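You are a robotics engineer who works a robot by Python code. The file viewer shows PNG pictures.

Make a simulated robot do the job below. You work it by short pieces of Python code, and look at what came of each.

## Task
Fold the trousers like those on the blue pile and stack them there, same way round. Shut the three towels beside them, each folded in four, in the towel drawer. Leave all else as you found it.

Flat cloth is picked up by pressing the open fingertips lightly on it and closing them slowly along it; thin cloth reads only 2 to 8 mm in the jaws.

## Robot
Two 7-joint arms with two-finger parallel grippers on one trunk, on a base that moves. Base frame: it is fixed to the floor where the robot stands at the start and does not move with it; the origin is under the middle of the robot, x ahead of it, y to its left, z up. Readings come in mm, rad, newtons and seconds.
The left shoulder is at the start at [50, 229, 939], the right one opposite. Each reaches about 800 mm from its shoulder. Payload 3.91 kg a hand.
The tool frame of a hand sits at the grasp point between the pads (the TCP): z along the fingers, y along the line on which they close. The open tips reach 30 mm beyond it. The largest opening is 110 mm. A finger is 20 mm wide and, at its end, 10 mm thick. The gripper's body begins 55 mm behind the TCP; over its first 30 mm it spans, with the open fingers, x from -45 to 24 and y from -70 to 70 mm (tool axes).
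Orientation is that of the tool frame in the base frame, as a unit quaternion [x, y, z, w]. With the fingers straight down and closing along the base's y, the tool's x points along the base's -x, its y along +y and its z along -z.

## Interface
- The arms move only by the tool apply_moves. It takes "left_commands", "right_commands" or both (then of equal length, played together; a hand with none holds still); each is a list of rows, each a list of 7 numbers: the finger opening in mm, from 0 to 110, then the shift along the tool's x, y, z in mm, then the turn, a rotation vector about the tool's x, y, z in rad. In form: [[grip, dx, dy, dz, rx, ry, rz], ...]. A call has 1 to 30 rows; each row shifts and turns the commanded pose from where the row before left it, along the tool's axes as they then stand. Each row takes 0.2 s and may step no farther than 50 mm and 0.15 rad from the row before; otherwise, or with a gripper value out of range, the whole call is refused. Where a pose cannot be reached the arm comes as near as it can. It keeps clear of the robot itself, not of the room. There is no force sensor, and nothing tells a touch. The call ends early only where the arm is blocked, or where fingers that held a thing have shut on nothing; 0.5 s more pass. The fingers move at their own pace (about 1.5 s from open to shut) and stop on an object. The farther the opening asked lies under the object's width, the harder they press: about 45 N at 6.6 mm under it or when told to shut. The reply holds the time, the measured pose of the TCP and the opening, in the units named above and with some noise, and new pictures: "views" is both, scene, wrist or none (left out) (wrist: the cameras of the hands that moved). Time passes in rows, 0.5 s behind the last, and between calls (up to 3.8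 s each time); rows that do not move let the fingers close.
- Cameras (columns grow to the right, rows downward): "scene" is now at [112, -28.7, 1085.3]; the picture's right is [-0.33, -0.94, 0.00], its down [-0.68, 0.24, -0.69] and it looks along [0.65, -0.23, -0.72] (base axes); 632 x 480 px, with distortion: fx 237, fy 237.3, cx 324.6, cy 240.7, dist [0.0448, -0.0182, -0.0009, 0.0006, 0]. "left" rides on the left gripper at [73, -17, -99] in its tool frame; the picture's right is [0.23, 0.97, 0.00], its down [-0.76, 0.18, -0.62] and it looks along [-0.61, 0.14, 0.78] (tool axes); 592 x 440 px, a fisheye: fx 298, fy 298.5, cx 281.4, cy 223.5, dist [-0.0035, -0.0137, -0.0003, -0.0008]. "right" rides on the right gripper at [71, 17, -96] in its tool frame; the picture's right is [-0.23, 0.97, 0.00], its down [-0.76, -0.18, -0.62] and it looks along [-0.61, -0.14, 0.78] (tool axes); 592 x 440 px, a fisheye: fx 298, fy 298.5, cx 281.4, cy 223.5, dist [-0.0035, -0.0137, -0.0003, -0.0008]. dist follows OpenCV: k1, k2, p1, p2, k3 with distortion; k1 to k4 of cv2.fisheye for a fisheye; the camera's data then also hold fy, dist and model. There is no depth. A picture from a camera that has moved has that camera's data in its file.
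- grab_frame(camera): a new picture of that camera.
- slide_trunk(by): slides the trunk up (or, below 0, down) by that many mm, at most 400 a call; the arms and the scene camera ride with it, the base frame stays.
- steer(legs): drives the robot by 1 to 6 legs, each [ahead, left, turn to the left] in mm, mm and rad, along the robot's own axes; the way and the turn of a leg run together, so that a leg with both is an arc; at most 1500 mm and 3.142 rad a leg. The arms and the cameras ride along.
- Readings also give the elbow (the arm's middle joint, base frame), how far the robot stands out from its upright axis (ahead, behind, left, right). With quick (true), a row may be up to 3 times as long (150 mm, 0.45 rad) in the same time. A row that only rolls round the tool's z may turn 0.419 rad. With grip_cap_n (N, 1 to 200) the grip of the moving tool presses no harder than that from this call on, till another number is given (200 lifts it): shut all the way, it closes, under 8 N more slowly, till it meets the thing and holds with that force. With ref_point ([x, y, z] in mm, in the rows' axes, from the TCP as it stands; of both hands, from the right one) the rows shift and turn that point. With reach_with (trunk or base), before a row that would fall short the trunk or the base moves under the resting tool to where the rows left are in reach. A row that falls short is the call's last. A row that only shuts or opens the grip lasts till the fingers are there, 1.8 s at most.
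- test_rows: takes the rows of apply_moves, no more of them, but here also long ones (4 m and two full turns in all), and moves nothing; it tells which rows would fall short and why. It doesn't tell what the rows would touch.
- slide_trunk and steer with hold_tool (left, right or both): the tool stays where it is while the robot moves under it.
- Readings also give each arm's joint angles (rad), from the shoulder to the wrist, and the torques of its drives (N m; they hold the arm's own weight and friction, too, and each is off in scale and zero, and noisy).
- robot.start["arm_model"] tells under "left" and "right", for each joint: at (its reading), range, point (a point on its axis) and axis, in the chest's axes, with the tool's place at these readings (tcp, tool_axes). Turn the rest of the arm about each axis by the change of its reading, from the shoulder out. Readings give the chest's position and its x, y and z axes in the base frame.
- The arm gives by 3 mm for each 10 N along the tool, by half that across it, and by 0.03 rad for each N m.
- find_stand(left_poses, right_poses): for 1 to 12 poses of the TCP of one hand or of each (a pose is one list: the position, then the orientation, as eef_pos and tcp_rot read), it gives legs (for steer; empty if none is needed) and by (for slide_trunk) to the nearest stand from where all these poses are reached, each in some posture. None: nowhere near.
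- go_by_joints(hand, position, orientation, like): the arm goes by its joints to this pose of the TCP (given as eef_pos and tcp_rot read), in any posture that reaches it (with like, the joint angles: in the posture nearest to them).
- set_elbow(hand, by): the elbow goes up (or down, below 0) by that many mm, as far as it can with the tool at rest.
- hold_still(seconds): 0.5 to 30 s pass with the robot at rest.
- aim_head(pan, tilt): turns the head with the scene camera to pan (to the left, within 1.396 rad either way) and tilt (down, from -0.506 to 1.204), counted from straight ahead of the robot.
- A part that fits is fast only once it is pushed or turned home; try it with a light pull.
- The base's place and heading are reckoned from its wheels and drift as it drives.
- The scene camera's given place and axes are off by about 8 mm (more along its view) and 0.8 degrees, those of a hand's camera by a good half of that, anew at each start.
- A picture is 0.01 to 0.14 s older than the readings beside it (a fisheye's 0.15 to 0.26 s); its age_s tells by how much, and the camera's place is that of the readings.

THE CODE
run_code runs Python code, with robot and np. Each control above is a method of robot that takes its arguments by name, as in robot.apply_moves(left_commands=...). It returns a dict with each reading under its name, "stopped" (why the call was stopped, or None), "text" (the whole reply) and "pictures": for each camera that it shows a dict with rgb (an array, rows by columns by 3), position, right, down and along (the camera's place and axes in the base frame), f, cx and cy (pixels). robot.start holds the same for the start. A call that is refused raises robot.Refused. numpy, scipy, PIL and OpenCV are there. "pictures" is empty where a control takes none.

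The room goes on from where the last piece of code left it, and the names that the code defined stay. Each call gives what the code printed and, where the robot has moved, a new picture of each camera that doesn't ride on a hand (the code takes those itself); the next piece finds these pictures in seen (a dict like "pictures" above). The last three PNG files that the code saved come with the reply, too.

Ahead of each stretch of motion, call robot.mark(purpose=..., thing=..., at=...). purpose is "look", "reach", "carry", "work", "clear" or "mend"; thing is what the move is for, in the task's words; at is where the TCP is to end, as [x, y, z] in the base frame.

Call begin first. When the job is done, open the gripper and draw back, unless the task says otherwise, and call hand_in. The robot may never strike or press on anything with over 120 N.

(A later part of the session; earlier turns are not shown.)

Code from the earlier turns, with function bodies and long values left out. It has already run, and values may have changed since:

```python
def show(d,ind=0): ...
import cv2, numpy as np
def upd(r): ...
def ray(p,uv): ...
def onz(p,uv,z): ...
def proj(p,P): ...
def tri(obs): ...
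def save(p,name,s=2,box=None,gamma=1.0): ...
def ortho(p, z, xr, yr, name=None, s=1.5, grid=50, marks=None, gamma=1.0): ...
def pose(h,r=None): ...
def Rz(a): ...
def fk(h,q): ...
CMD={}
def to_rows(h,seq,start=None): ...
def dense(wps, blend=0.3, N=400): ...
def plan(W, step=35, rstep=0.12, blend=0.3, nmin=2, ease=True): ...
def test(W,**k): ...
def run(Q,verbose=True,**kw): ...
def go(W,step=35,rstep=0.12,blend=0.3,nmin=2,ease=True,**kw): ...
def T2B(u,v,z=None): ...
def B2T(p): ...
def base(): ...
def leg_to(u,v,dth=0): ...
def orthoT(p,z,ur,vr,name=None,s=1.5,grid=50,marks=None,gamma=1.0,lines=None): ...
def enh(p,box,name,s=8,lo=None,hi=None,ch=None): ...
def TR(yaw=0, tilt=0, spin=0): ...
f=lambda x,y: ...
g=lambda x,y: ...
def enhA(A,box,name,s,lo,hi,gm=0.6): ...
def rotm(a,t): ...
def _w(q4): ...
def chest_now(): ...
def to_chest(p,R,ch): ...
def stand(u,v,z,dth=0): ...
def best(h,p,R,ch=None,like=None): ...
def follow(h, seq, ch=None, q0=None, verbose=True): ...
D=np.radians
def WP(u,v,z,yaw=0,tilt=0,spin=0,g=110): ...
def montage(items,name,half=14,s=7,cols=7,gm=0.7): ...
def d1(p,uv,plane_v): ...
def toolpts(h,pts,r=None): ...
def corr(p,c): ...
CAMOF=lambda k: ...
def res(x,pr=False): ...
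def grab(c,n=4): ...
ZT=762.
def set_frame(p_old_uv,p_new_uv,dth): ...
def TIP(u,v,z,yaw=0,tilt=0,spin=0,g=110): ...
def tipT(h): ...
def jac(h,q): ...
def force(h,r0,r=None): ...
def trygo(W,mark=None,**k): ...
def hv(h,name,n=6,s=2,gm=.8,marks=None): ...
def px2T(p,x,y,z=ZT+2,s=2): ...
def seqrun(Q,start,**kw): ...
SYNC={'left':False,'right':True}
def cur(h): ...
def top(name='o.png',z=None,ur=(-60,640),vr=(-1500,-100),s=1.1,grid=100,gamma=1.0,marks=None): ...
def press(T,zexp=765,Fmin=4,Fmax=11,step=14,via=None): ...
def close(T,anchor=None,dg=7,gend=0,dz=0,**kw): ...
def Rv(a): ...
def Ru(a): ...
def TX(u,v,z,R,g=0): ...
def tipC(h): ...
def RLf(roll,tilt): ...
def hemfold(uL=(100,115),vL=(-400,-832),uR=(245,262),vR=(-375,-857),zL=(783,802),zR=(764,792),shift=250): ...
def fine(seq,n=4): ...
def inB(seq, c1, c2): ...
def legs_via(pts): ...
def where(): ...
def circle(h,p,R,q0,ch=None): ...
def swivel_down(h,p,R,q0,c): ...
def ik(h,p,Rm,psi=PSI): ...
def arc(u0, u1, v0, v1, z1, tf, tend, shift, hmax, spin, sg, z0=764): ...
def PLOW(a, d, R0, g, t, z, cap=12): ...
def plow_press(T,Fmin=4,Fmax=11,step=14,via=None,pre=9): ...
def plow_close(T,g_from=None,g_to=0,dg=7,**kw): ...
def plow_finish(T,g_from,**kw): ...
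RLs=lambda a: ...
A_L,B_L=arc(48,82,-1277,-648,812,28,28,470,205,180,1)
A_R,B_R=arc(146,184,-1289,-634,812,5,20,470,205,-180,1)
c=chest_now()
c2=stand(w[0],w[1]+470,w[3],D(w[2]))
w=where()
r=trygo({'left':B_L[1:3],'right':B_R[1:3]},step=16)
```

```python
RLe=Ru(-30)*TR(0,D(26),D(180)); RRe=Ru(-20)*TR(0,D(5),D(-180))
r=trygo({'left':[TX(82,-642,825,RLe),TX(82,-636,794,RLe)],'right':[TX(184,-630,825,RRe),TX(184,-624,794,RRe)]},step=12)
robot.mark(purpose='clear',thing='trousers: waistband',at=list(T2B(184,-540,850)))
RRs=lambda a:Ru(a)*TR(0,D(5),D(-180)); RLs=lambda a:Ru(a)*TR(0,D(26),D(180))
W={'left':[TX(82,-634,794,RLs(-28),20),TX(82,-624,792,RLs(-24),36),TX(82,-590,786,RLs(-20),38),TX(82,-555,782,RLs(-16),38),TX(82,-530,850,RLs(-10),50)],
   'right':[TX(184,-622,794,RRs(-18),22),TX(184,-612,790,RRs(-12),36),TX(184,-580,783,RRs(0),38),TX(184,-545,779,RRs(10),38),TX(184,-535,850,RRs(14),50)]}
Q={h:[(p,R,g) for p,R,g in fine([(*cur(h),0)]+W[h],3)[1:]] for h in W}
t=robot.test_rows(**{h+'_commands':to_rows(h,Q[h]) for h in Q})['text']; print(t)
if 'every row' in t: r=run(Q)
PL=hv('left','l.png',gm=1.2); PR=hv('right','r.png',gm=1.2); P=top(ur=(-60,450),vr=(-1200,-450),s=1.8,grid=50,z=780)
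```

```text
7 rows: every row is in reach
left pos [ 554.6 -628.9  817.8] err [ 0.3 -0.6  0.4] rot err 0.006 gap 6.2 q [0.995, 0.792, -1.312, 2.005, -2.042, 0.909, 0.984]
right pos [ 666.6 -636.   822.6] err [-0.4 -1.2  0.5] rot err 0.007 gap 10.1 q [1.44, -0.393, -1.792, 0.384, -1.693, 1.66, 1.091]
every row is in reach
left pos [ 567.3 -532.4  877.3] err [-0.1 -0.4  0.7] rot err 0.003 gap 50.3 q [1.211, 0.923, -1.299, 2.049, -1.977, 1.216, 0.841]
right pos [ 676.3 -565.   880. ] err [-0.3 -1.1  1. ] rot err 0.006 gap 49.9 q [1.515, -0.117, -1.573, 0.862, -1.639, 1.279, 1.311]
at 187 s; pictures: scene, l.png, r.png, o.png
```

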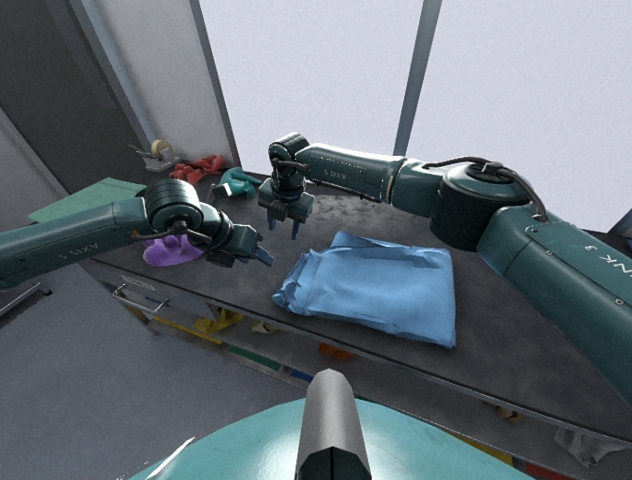

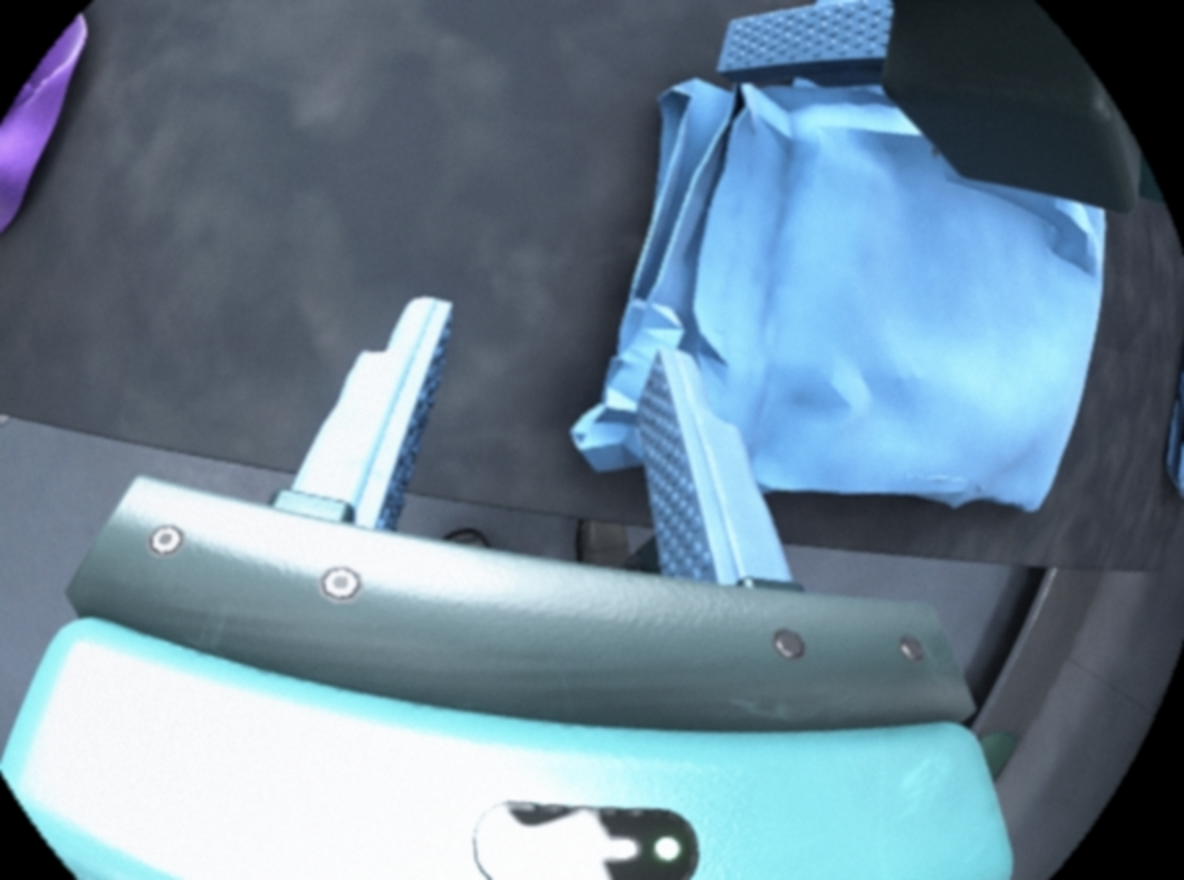

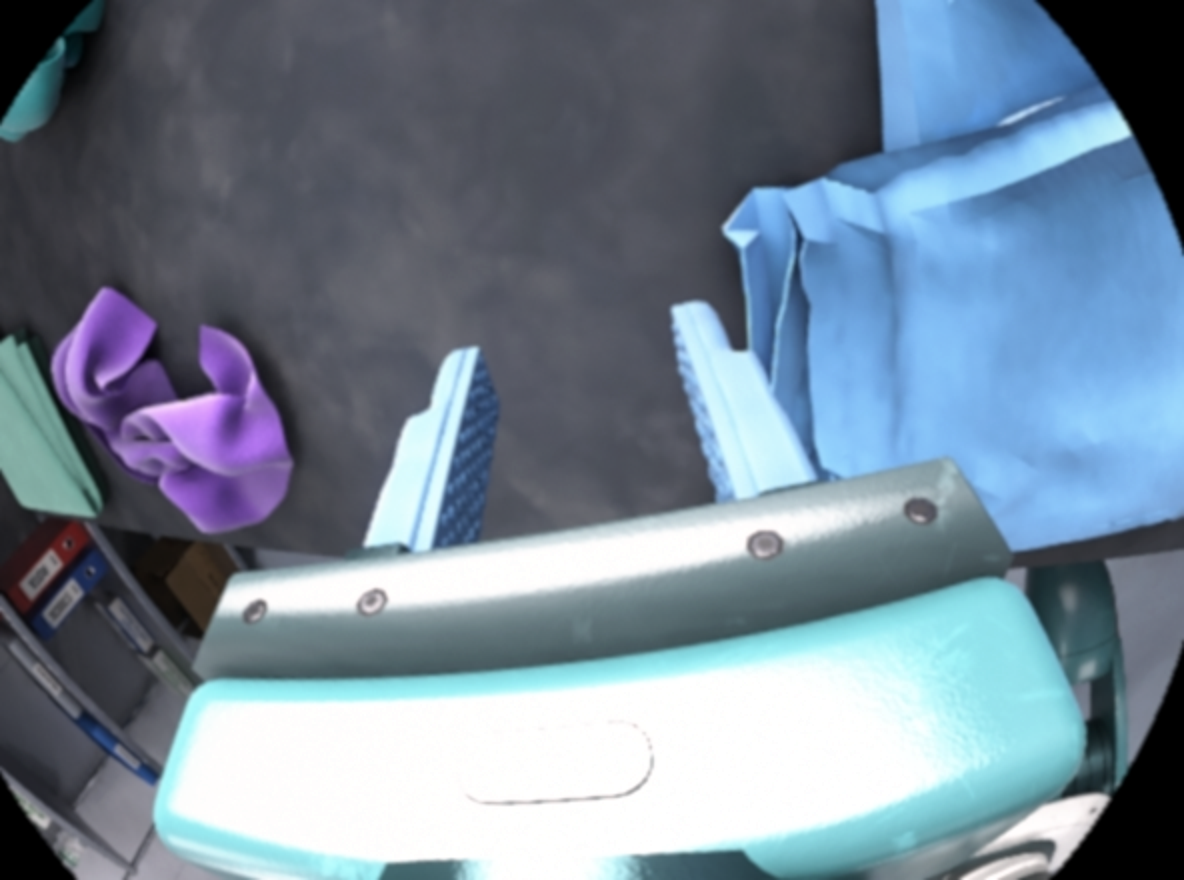

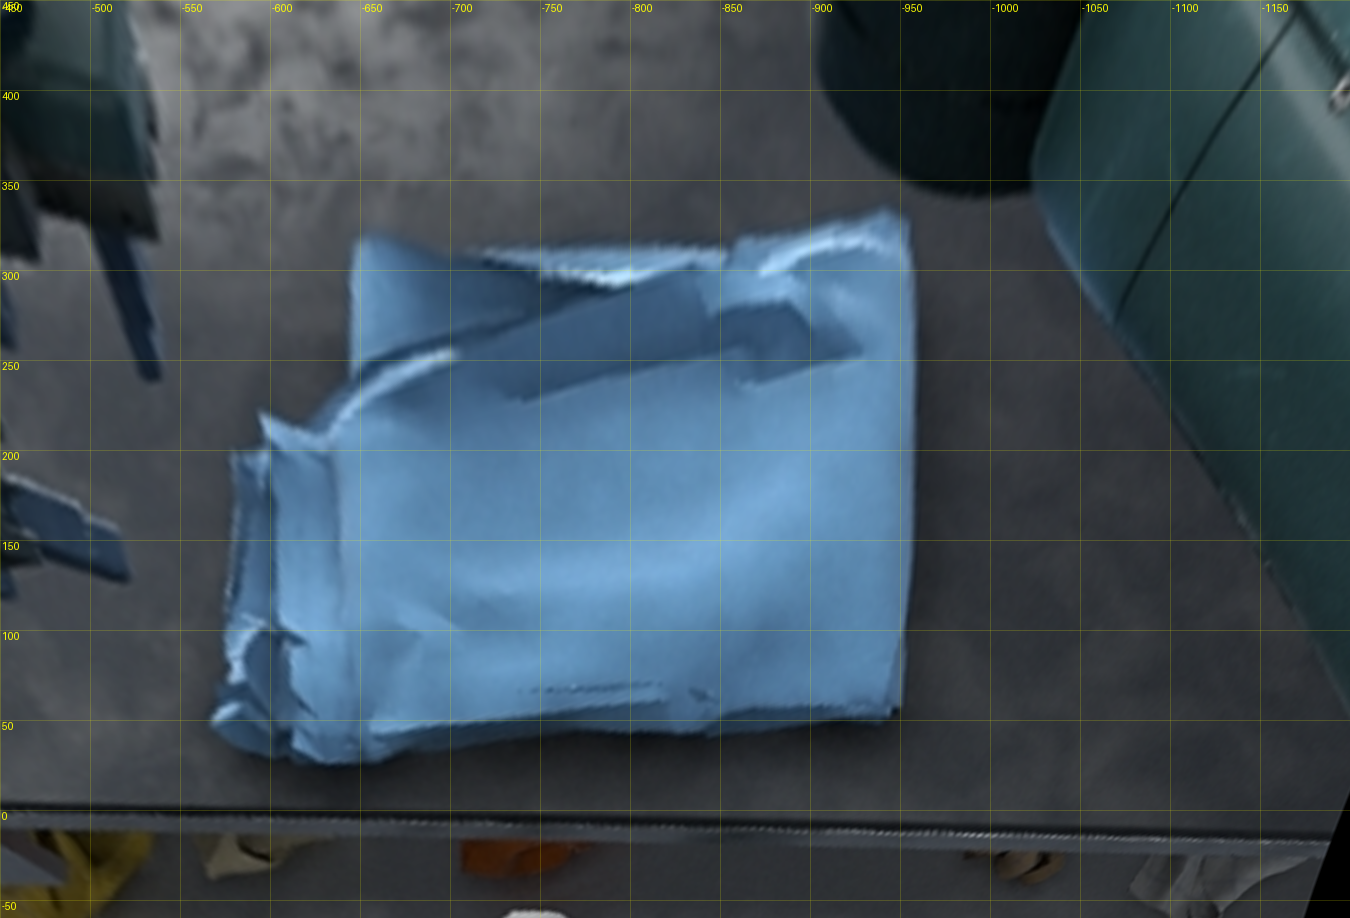

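```python
def edgefit(p,v0,v1,u0=-40,u1=40,z=ZT,show=False):
    # front edge of the table: darkest line (its side face) followed by the bright steel
    vs=np.arange(v0,v1,8.); us=np.arange(u1,u0,-0.5); g=p['rgb'].astype(np.float32).mean(2); out=[]
    for v in vs:
        pr=0
        for dv in (-3,0,3):
            uv=proj(p,np.array([T2B(u,v+dv,z) for u in us])).astype(np.float32)
            if uv.min()<0 or uv[:,0].max()>g.shape[1]-1 or uv[:,1].max()>g.shape[0]-1: pr=None;break
            pr=pr+cv2.remap(g,uv[:,0:1],uv[:,1:2],cv2.INTER_LINEAR)[:,0]
        if pr is None: continue
        i=np.argmin(pr); ref=np.median(pr[max(0,i-30):max(1,i-14)]); th=(pr[i]+ref)/2; j=i
        while j>0 and pr[j]<th: j-=1
        if i>16 and pr[i]<0.8*ref: out.append((v,us[j]))
    o=np.array(out); best_=None
    rs=np.random.RandomState(0)
    for _ in range(300):
        a,b=o[rs.choice(len(o),2,replace=False)]
        if abs(a[0]-b[0])<80: continue
        k=(a[1]-b[1])/(a[0]-b[0]); inl=np.abs(o[:,1]-a[1]-k*(o[:,0]-a[0]))<1.5
        if best_ is None or inl.sum()>best_.sum(): best_=inl
    vm=o[best_,0].mean(); k,c=np.polyfit(o[best_,0]-vm,o[best_,1],1)
    return c,vm,k,int(best_.sum()),len(vs)
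def reframe(p=None,half=450,dv=0):
    p=p or grab('scene',8); vb=B2T(base()[:2])[1]
    c,vm,k,n,N=edgefit(p,max(vb-half,-1680),min(vb+half,280))
    print('edge u %.1f at v %.0f slope %.4f (%d of %d)'%(c,vm,k,n,N))
    if n>25: set_frame((c,vm),(0,vm+dv),-np.arctan(k))
    print('base',where()); return p
P=reframe()
for px in [(5,765),(1005,790)]:
    p=PL; d=ray(p,np.array(px)/2)[0]; tp,tR=pose('left'); o=tR.inv().apply(p['position']-tp); dd=tR.inv().apply(d); print(np.round(o+dd*(26-o[0])/dd[0]))
robot.mark(purpose='reach',thing='folded trousers: far edge',at=list(T2B(345,-800,790)))
r=upd(robot.steer(legs=legs_via([(-322,-800,0)]))); print(r['stopped'],where(),tipC('left'),tipC('right'))
for h in ['left','right']: CMD[h]=pose(h); SYNC[h]=True
W={'left':[TIP(260,-670,860,0,16,180,60),TIP(350,-690,850,0,16,180,70),TIP(352,-690,805,0,16,180,70)],'right':[TIP(280,-820,865,0,12,-180,60),TIP(356,-905,850,0,17,-180,70),TIP(358,-905,808,0,17,-180,70)]}
r=trygo(W,step=30)
P=top(ur=(-60,450),vr=(-1200,-450),s=1.6,grid=50,z=775); PL=hv('left','l.png',s=1.5); PR=hv('right','r.png',s=1.5)
```

```text
edge u 5.7 at v -785 slope 0.0226 (96 of 113)
base [-333.9 -822.    19.2 1091.5]
[ 26. -51. -93.]
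[ 26.  53. -86.]
None [-3.2280e+02 -8.0270e+02  3.0000e-01  1.0917e+03] [ 156.6 -654.2  850.8] [ 251.7 -690.8  850.3]
11 rows: every row is in reach
left pos [ 833.7 -743.4  836. ] err [ 0.  -1.  -0.6] rot err 0.002 gap 70.2 q [1.379, 0.112, -1.367, 0.658, -1.977, 1.292, 0.55]
right pos [ 805.8 -956.3  840.3] err [ 0.5 -0.7  0.7] rot err 0.005 gap 69.8 q [1.477, 0.098, -1.655, 0.628, -1.712, 1.189, 0.576]
at 192 s; pictures: scene, o.png, l.png, r.png
```

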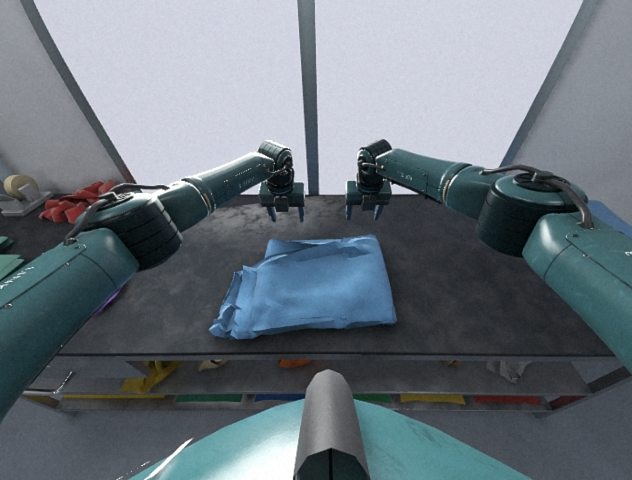

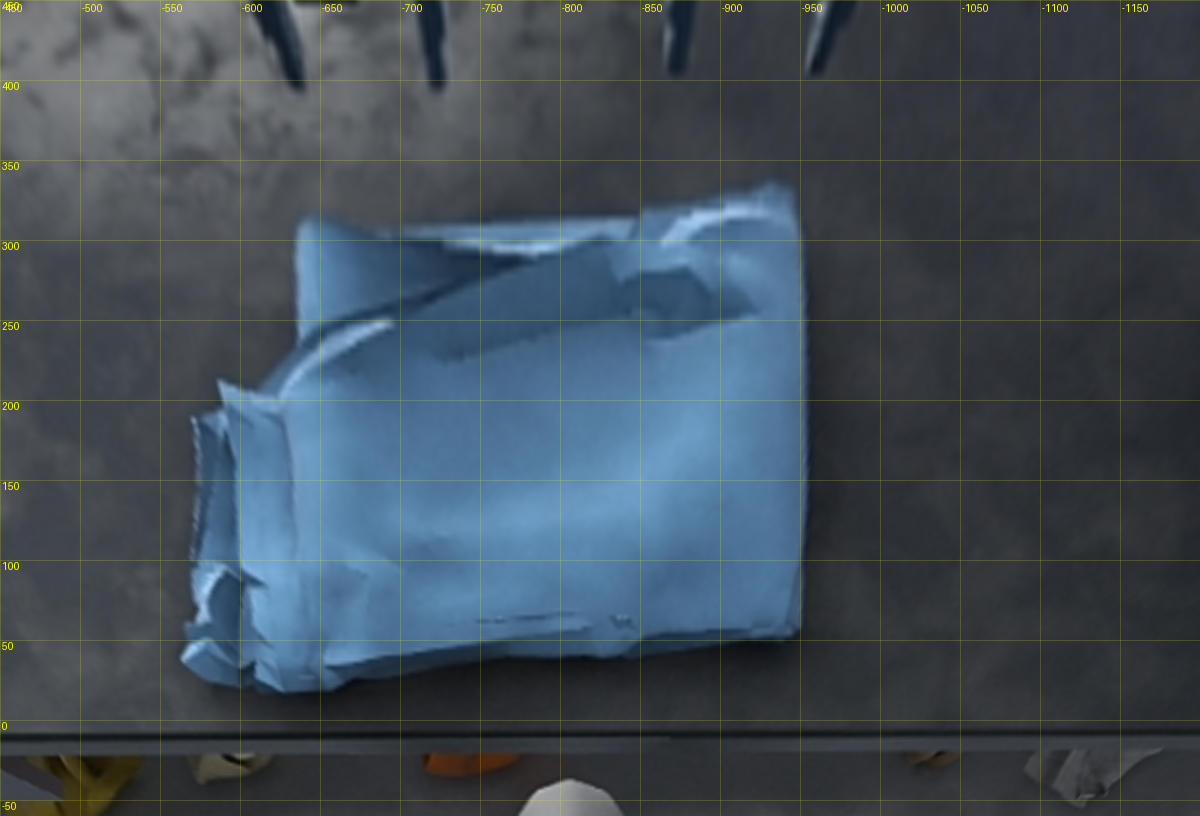

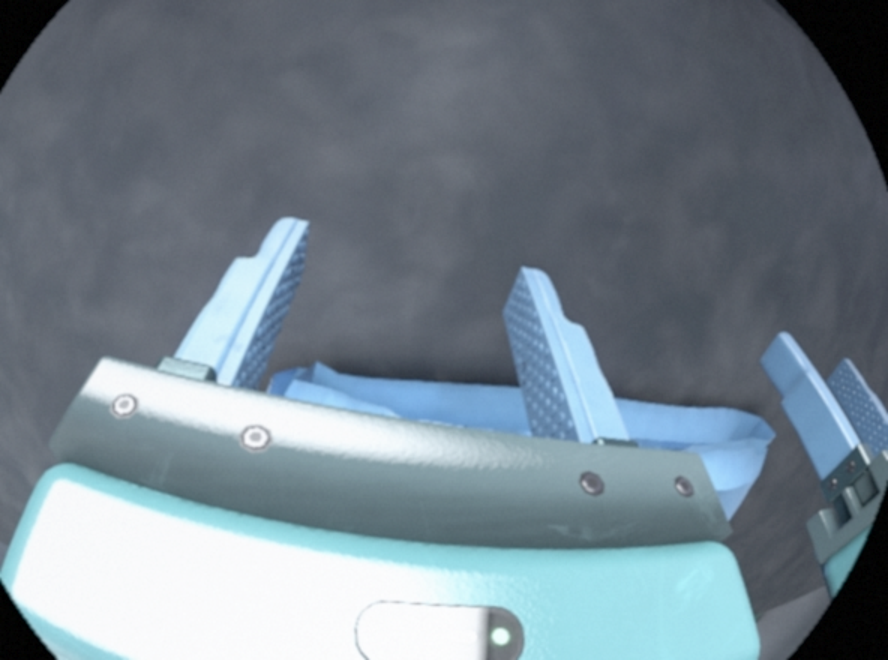

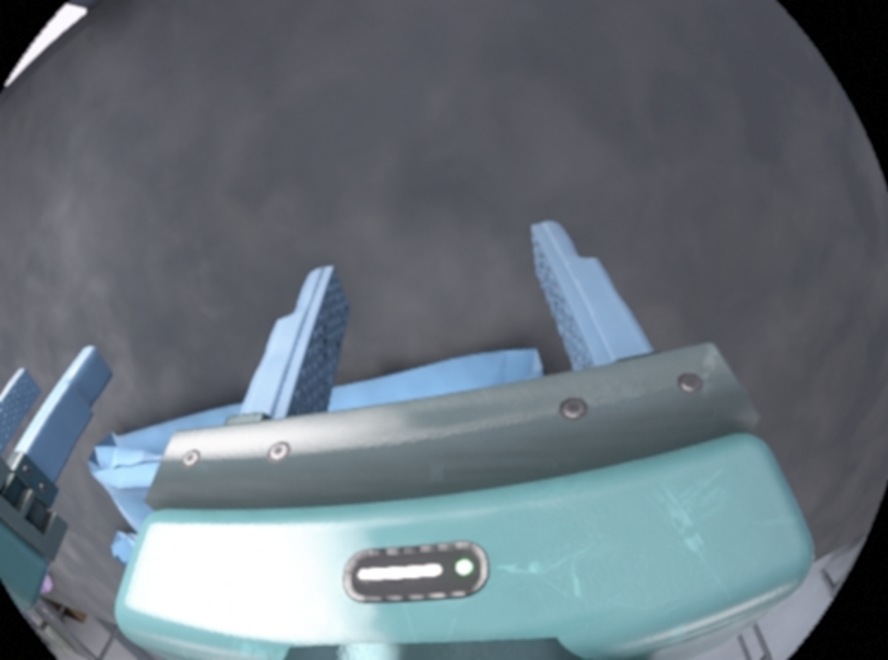

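```python
robot.mark(purpose='work',thing='folded trousers: slide to the table edge',at=list(T2B(215,-800,792)))
r=trygo({'left':[TIP(335,-694,772,0,14,180,70),TIP(322,-694,763,0,10,180,70),TIP(255,-694,763,0,6,180,70)],'right':[TIP(349,-898,775,0,16,-180,70),TIP(338,-898,765.5,0,12,-180,70),TIP(272,-898,765.5,0,6,-180,70)]},step=10)
P=top(ur=(-100,450),vr=(-1200,-450),s=1.6,grid=50,z=775)
```

```text
13 rows: every row is in reach
left pos [ 743.1 -731.1  794.7] err [0.4 0.9 0.8] rot err 0.009 gap 70.2 q [1.267, 0.316, -1.391, 1.124, -1.944, 1.438, 0.798]
right pos [ 727.4 -935.8  796.2] err [-0.   0.3 -0.2] rot err 0.006 gap 69.8 q [1.424, 0.244, -1.679, 0.991, -1.691, 1.297, 0.785]
at 195 s; pictures: scene, o.png
```

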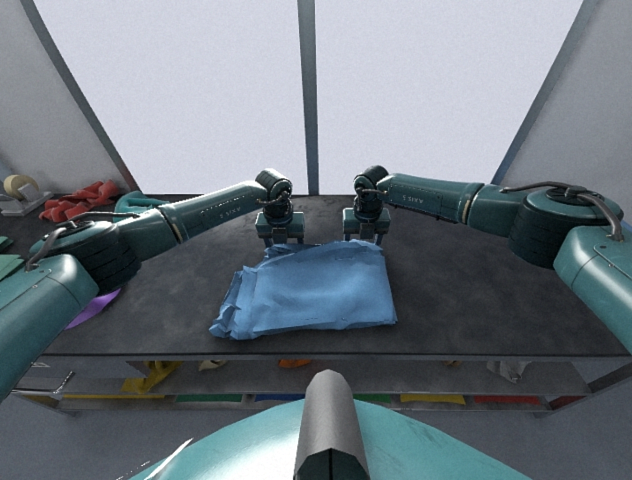

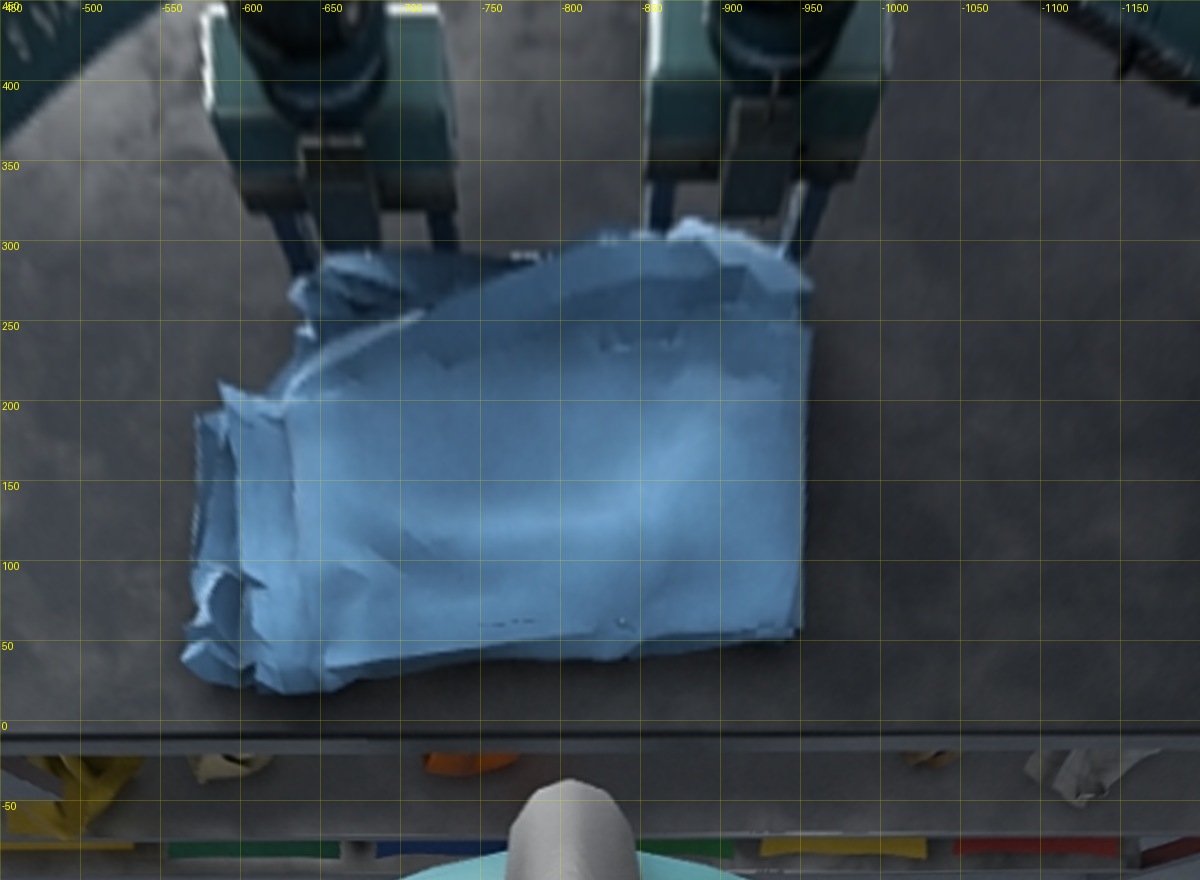

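```python
robot.mark(purpose='mend',thing='folded trousers: let the far edge settle',at=list(T2B(340,-800,860)))
r=trygo({'left':[TIP(315,-694,768,0,10,180,70),TIP(340,-694,800,0,16,180,70),TIP(335,-694,850,0,14,180,70)],'right':[TIP(330,-898,770,0,12,-180,70),TIP(352,-898,805,0,17,-180,70),TIP(345,-898,850,0,14,-180,70)]},step=18)
P=top(ur=(-100,450),vr=(-1200,-450),s=1.6,grid=50,z=775); PL=hv('left','l.png',s=1.5); PR=hv('right','r.png',s=1.5)
```

```text
10 rows: every row is in reach
left pos [ 816.8 -744.4  880.6] err [-0.6 -0.6 -0.9] rot err 0.006 gap 70.2 q [1.44, 0.168, -1.356, 0.796, -1.934, 1.421, 0.609]
right pos [ 795.4 -946.7  881.3] err [ 0.2  0.2 -0.2] rot err 0.003 gap 69.8 q [1.545, 0.113, -1.625, 0.688, -1.679, 1.309, 0.597]
at 197 s; pictures: scene, o.png, l.png, r.png
```

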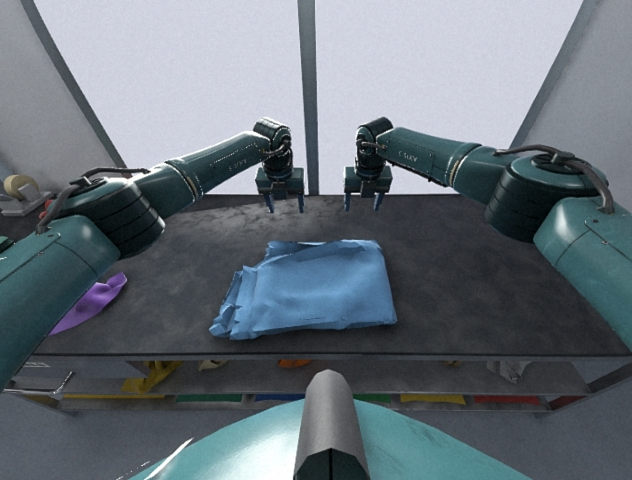

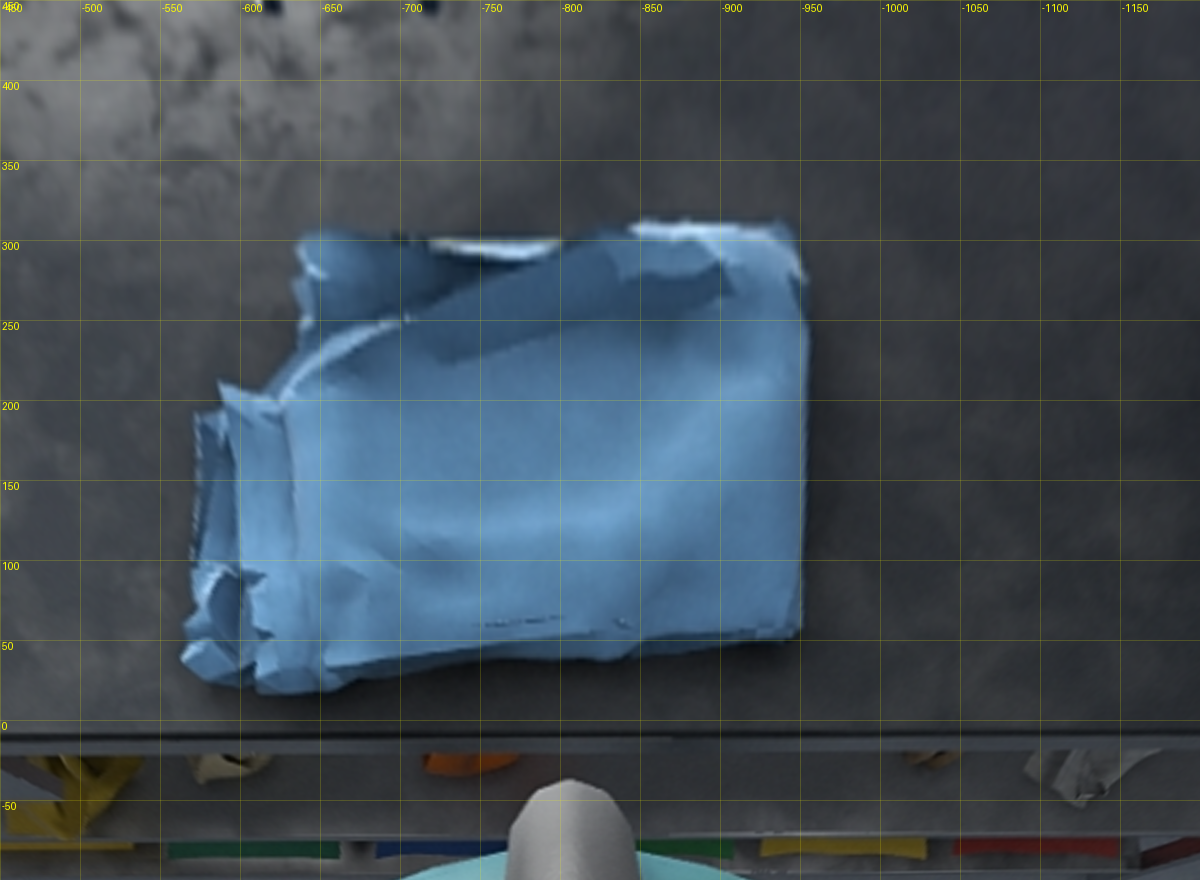

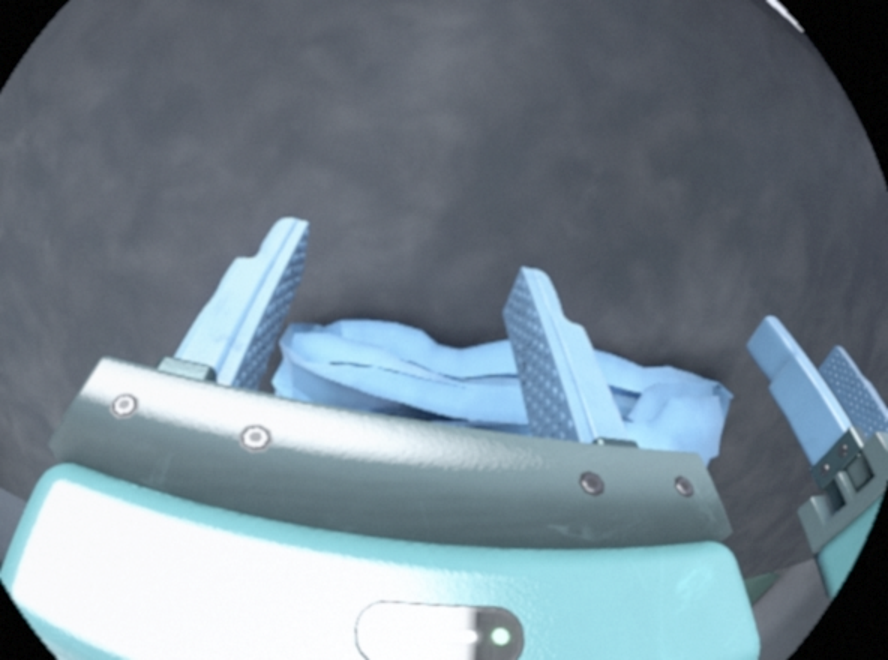

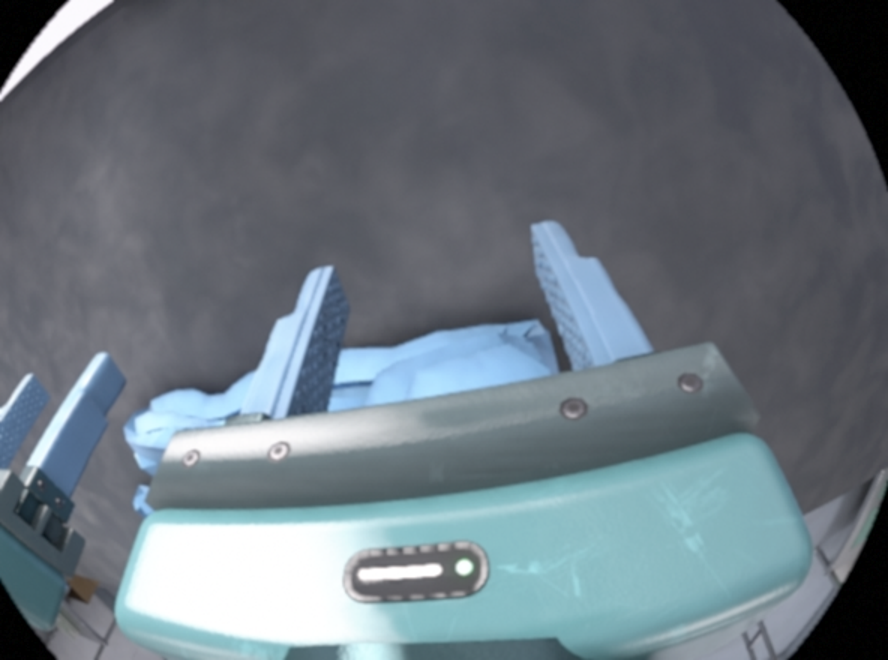

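```python
import time, inspect
where()
p=grab('scene',3)
save(p,'s.png',2)
```

```text
at 197 s; pictures: s.png
```

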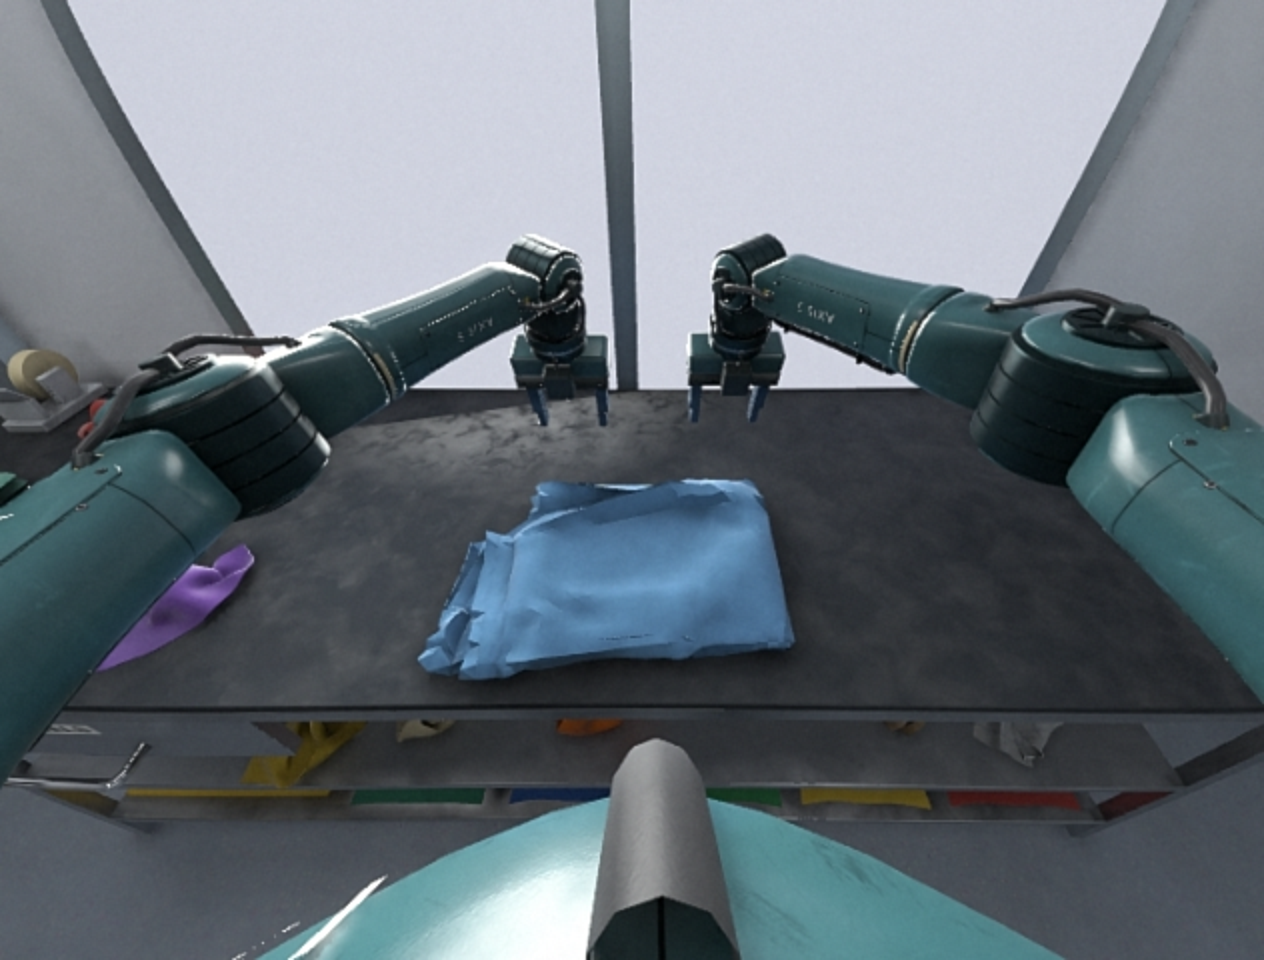

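```python
top('o.png', z=775, ur=(-60,420), vr=(-1050,-480), s=2, grid=50)
hv('left','l.png'); hv('right','r.png')
print(where())
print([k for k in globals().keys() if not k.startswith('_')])
```

```text
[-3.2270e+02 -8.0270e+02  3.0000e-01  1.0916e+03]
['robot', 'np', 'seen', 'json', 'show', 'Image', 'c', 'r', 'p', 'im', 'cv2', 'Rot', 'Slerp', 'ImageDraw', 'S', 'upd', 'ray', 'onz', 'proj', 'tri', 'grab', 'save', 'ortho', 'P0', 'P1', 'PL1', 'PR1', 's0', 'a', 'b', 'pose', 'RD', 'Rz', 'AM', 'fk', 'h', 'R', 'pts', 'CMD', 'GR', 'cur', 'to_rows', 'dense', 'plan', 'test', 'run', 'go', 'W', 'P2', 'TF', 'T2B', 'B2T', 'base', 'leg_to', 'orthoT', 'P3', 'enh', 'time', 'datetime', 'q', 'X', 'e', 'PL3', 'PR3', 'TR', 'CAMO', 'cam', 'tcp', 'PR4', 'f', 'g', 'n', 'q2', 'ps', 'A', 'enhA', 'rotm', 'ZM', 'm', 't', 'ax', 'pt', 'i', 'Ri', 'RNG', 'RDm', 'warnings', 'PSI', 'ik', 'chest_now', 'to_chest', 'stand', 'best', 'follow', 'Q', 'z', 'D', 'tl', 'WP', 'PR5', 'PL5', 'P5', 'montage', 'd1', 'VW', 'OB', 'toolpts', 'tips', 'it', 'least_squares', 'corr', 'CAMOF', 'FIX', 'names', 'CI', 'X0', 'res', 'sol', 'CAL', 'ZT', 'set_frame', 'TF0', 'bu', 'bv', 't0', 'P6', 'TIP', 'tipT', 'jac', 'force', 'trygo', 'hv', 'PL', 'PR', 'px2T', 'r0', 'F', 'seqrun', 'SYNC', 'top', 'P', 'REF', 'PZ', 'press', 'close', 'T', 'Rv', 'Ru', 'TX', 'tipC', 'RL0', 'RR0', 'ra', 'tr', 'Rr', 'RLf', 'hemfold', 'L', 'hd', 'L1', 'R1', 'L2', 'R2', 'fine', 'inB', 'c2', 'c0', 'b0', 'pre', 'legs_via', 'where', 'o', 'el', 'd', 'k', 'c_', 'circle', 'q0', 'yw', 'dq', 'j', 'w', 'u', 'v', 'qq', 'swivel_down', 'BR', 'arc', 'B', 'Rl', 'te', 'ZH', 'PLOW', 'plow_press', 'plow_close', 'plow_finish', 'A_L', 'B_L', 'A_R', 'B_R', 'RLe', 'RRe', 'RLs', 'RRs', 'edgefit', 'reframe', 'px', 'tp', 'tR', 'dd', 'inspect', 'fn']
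at 197 s; pictures: o.png, l.png, r.png
```

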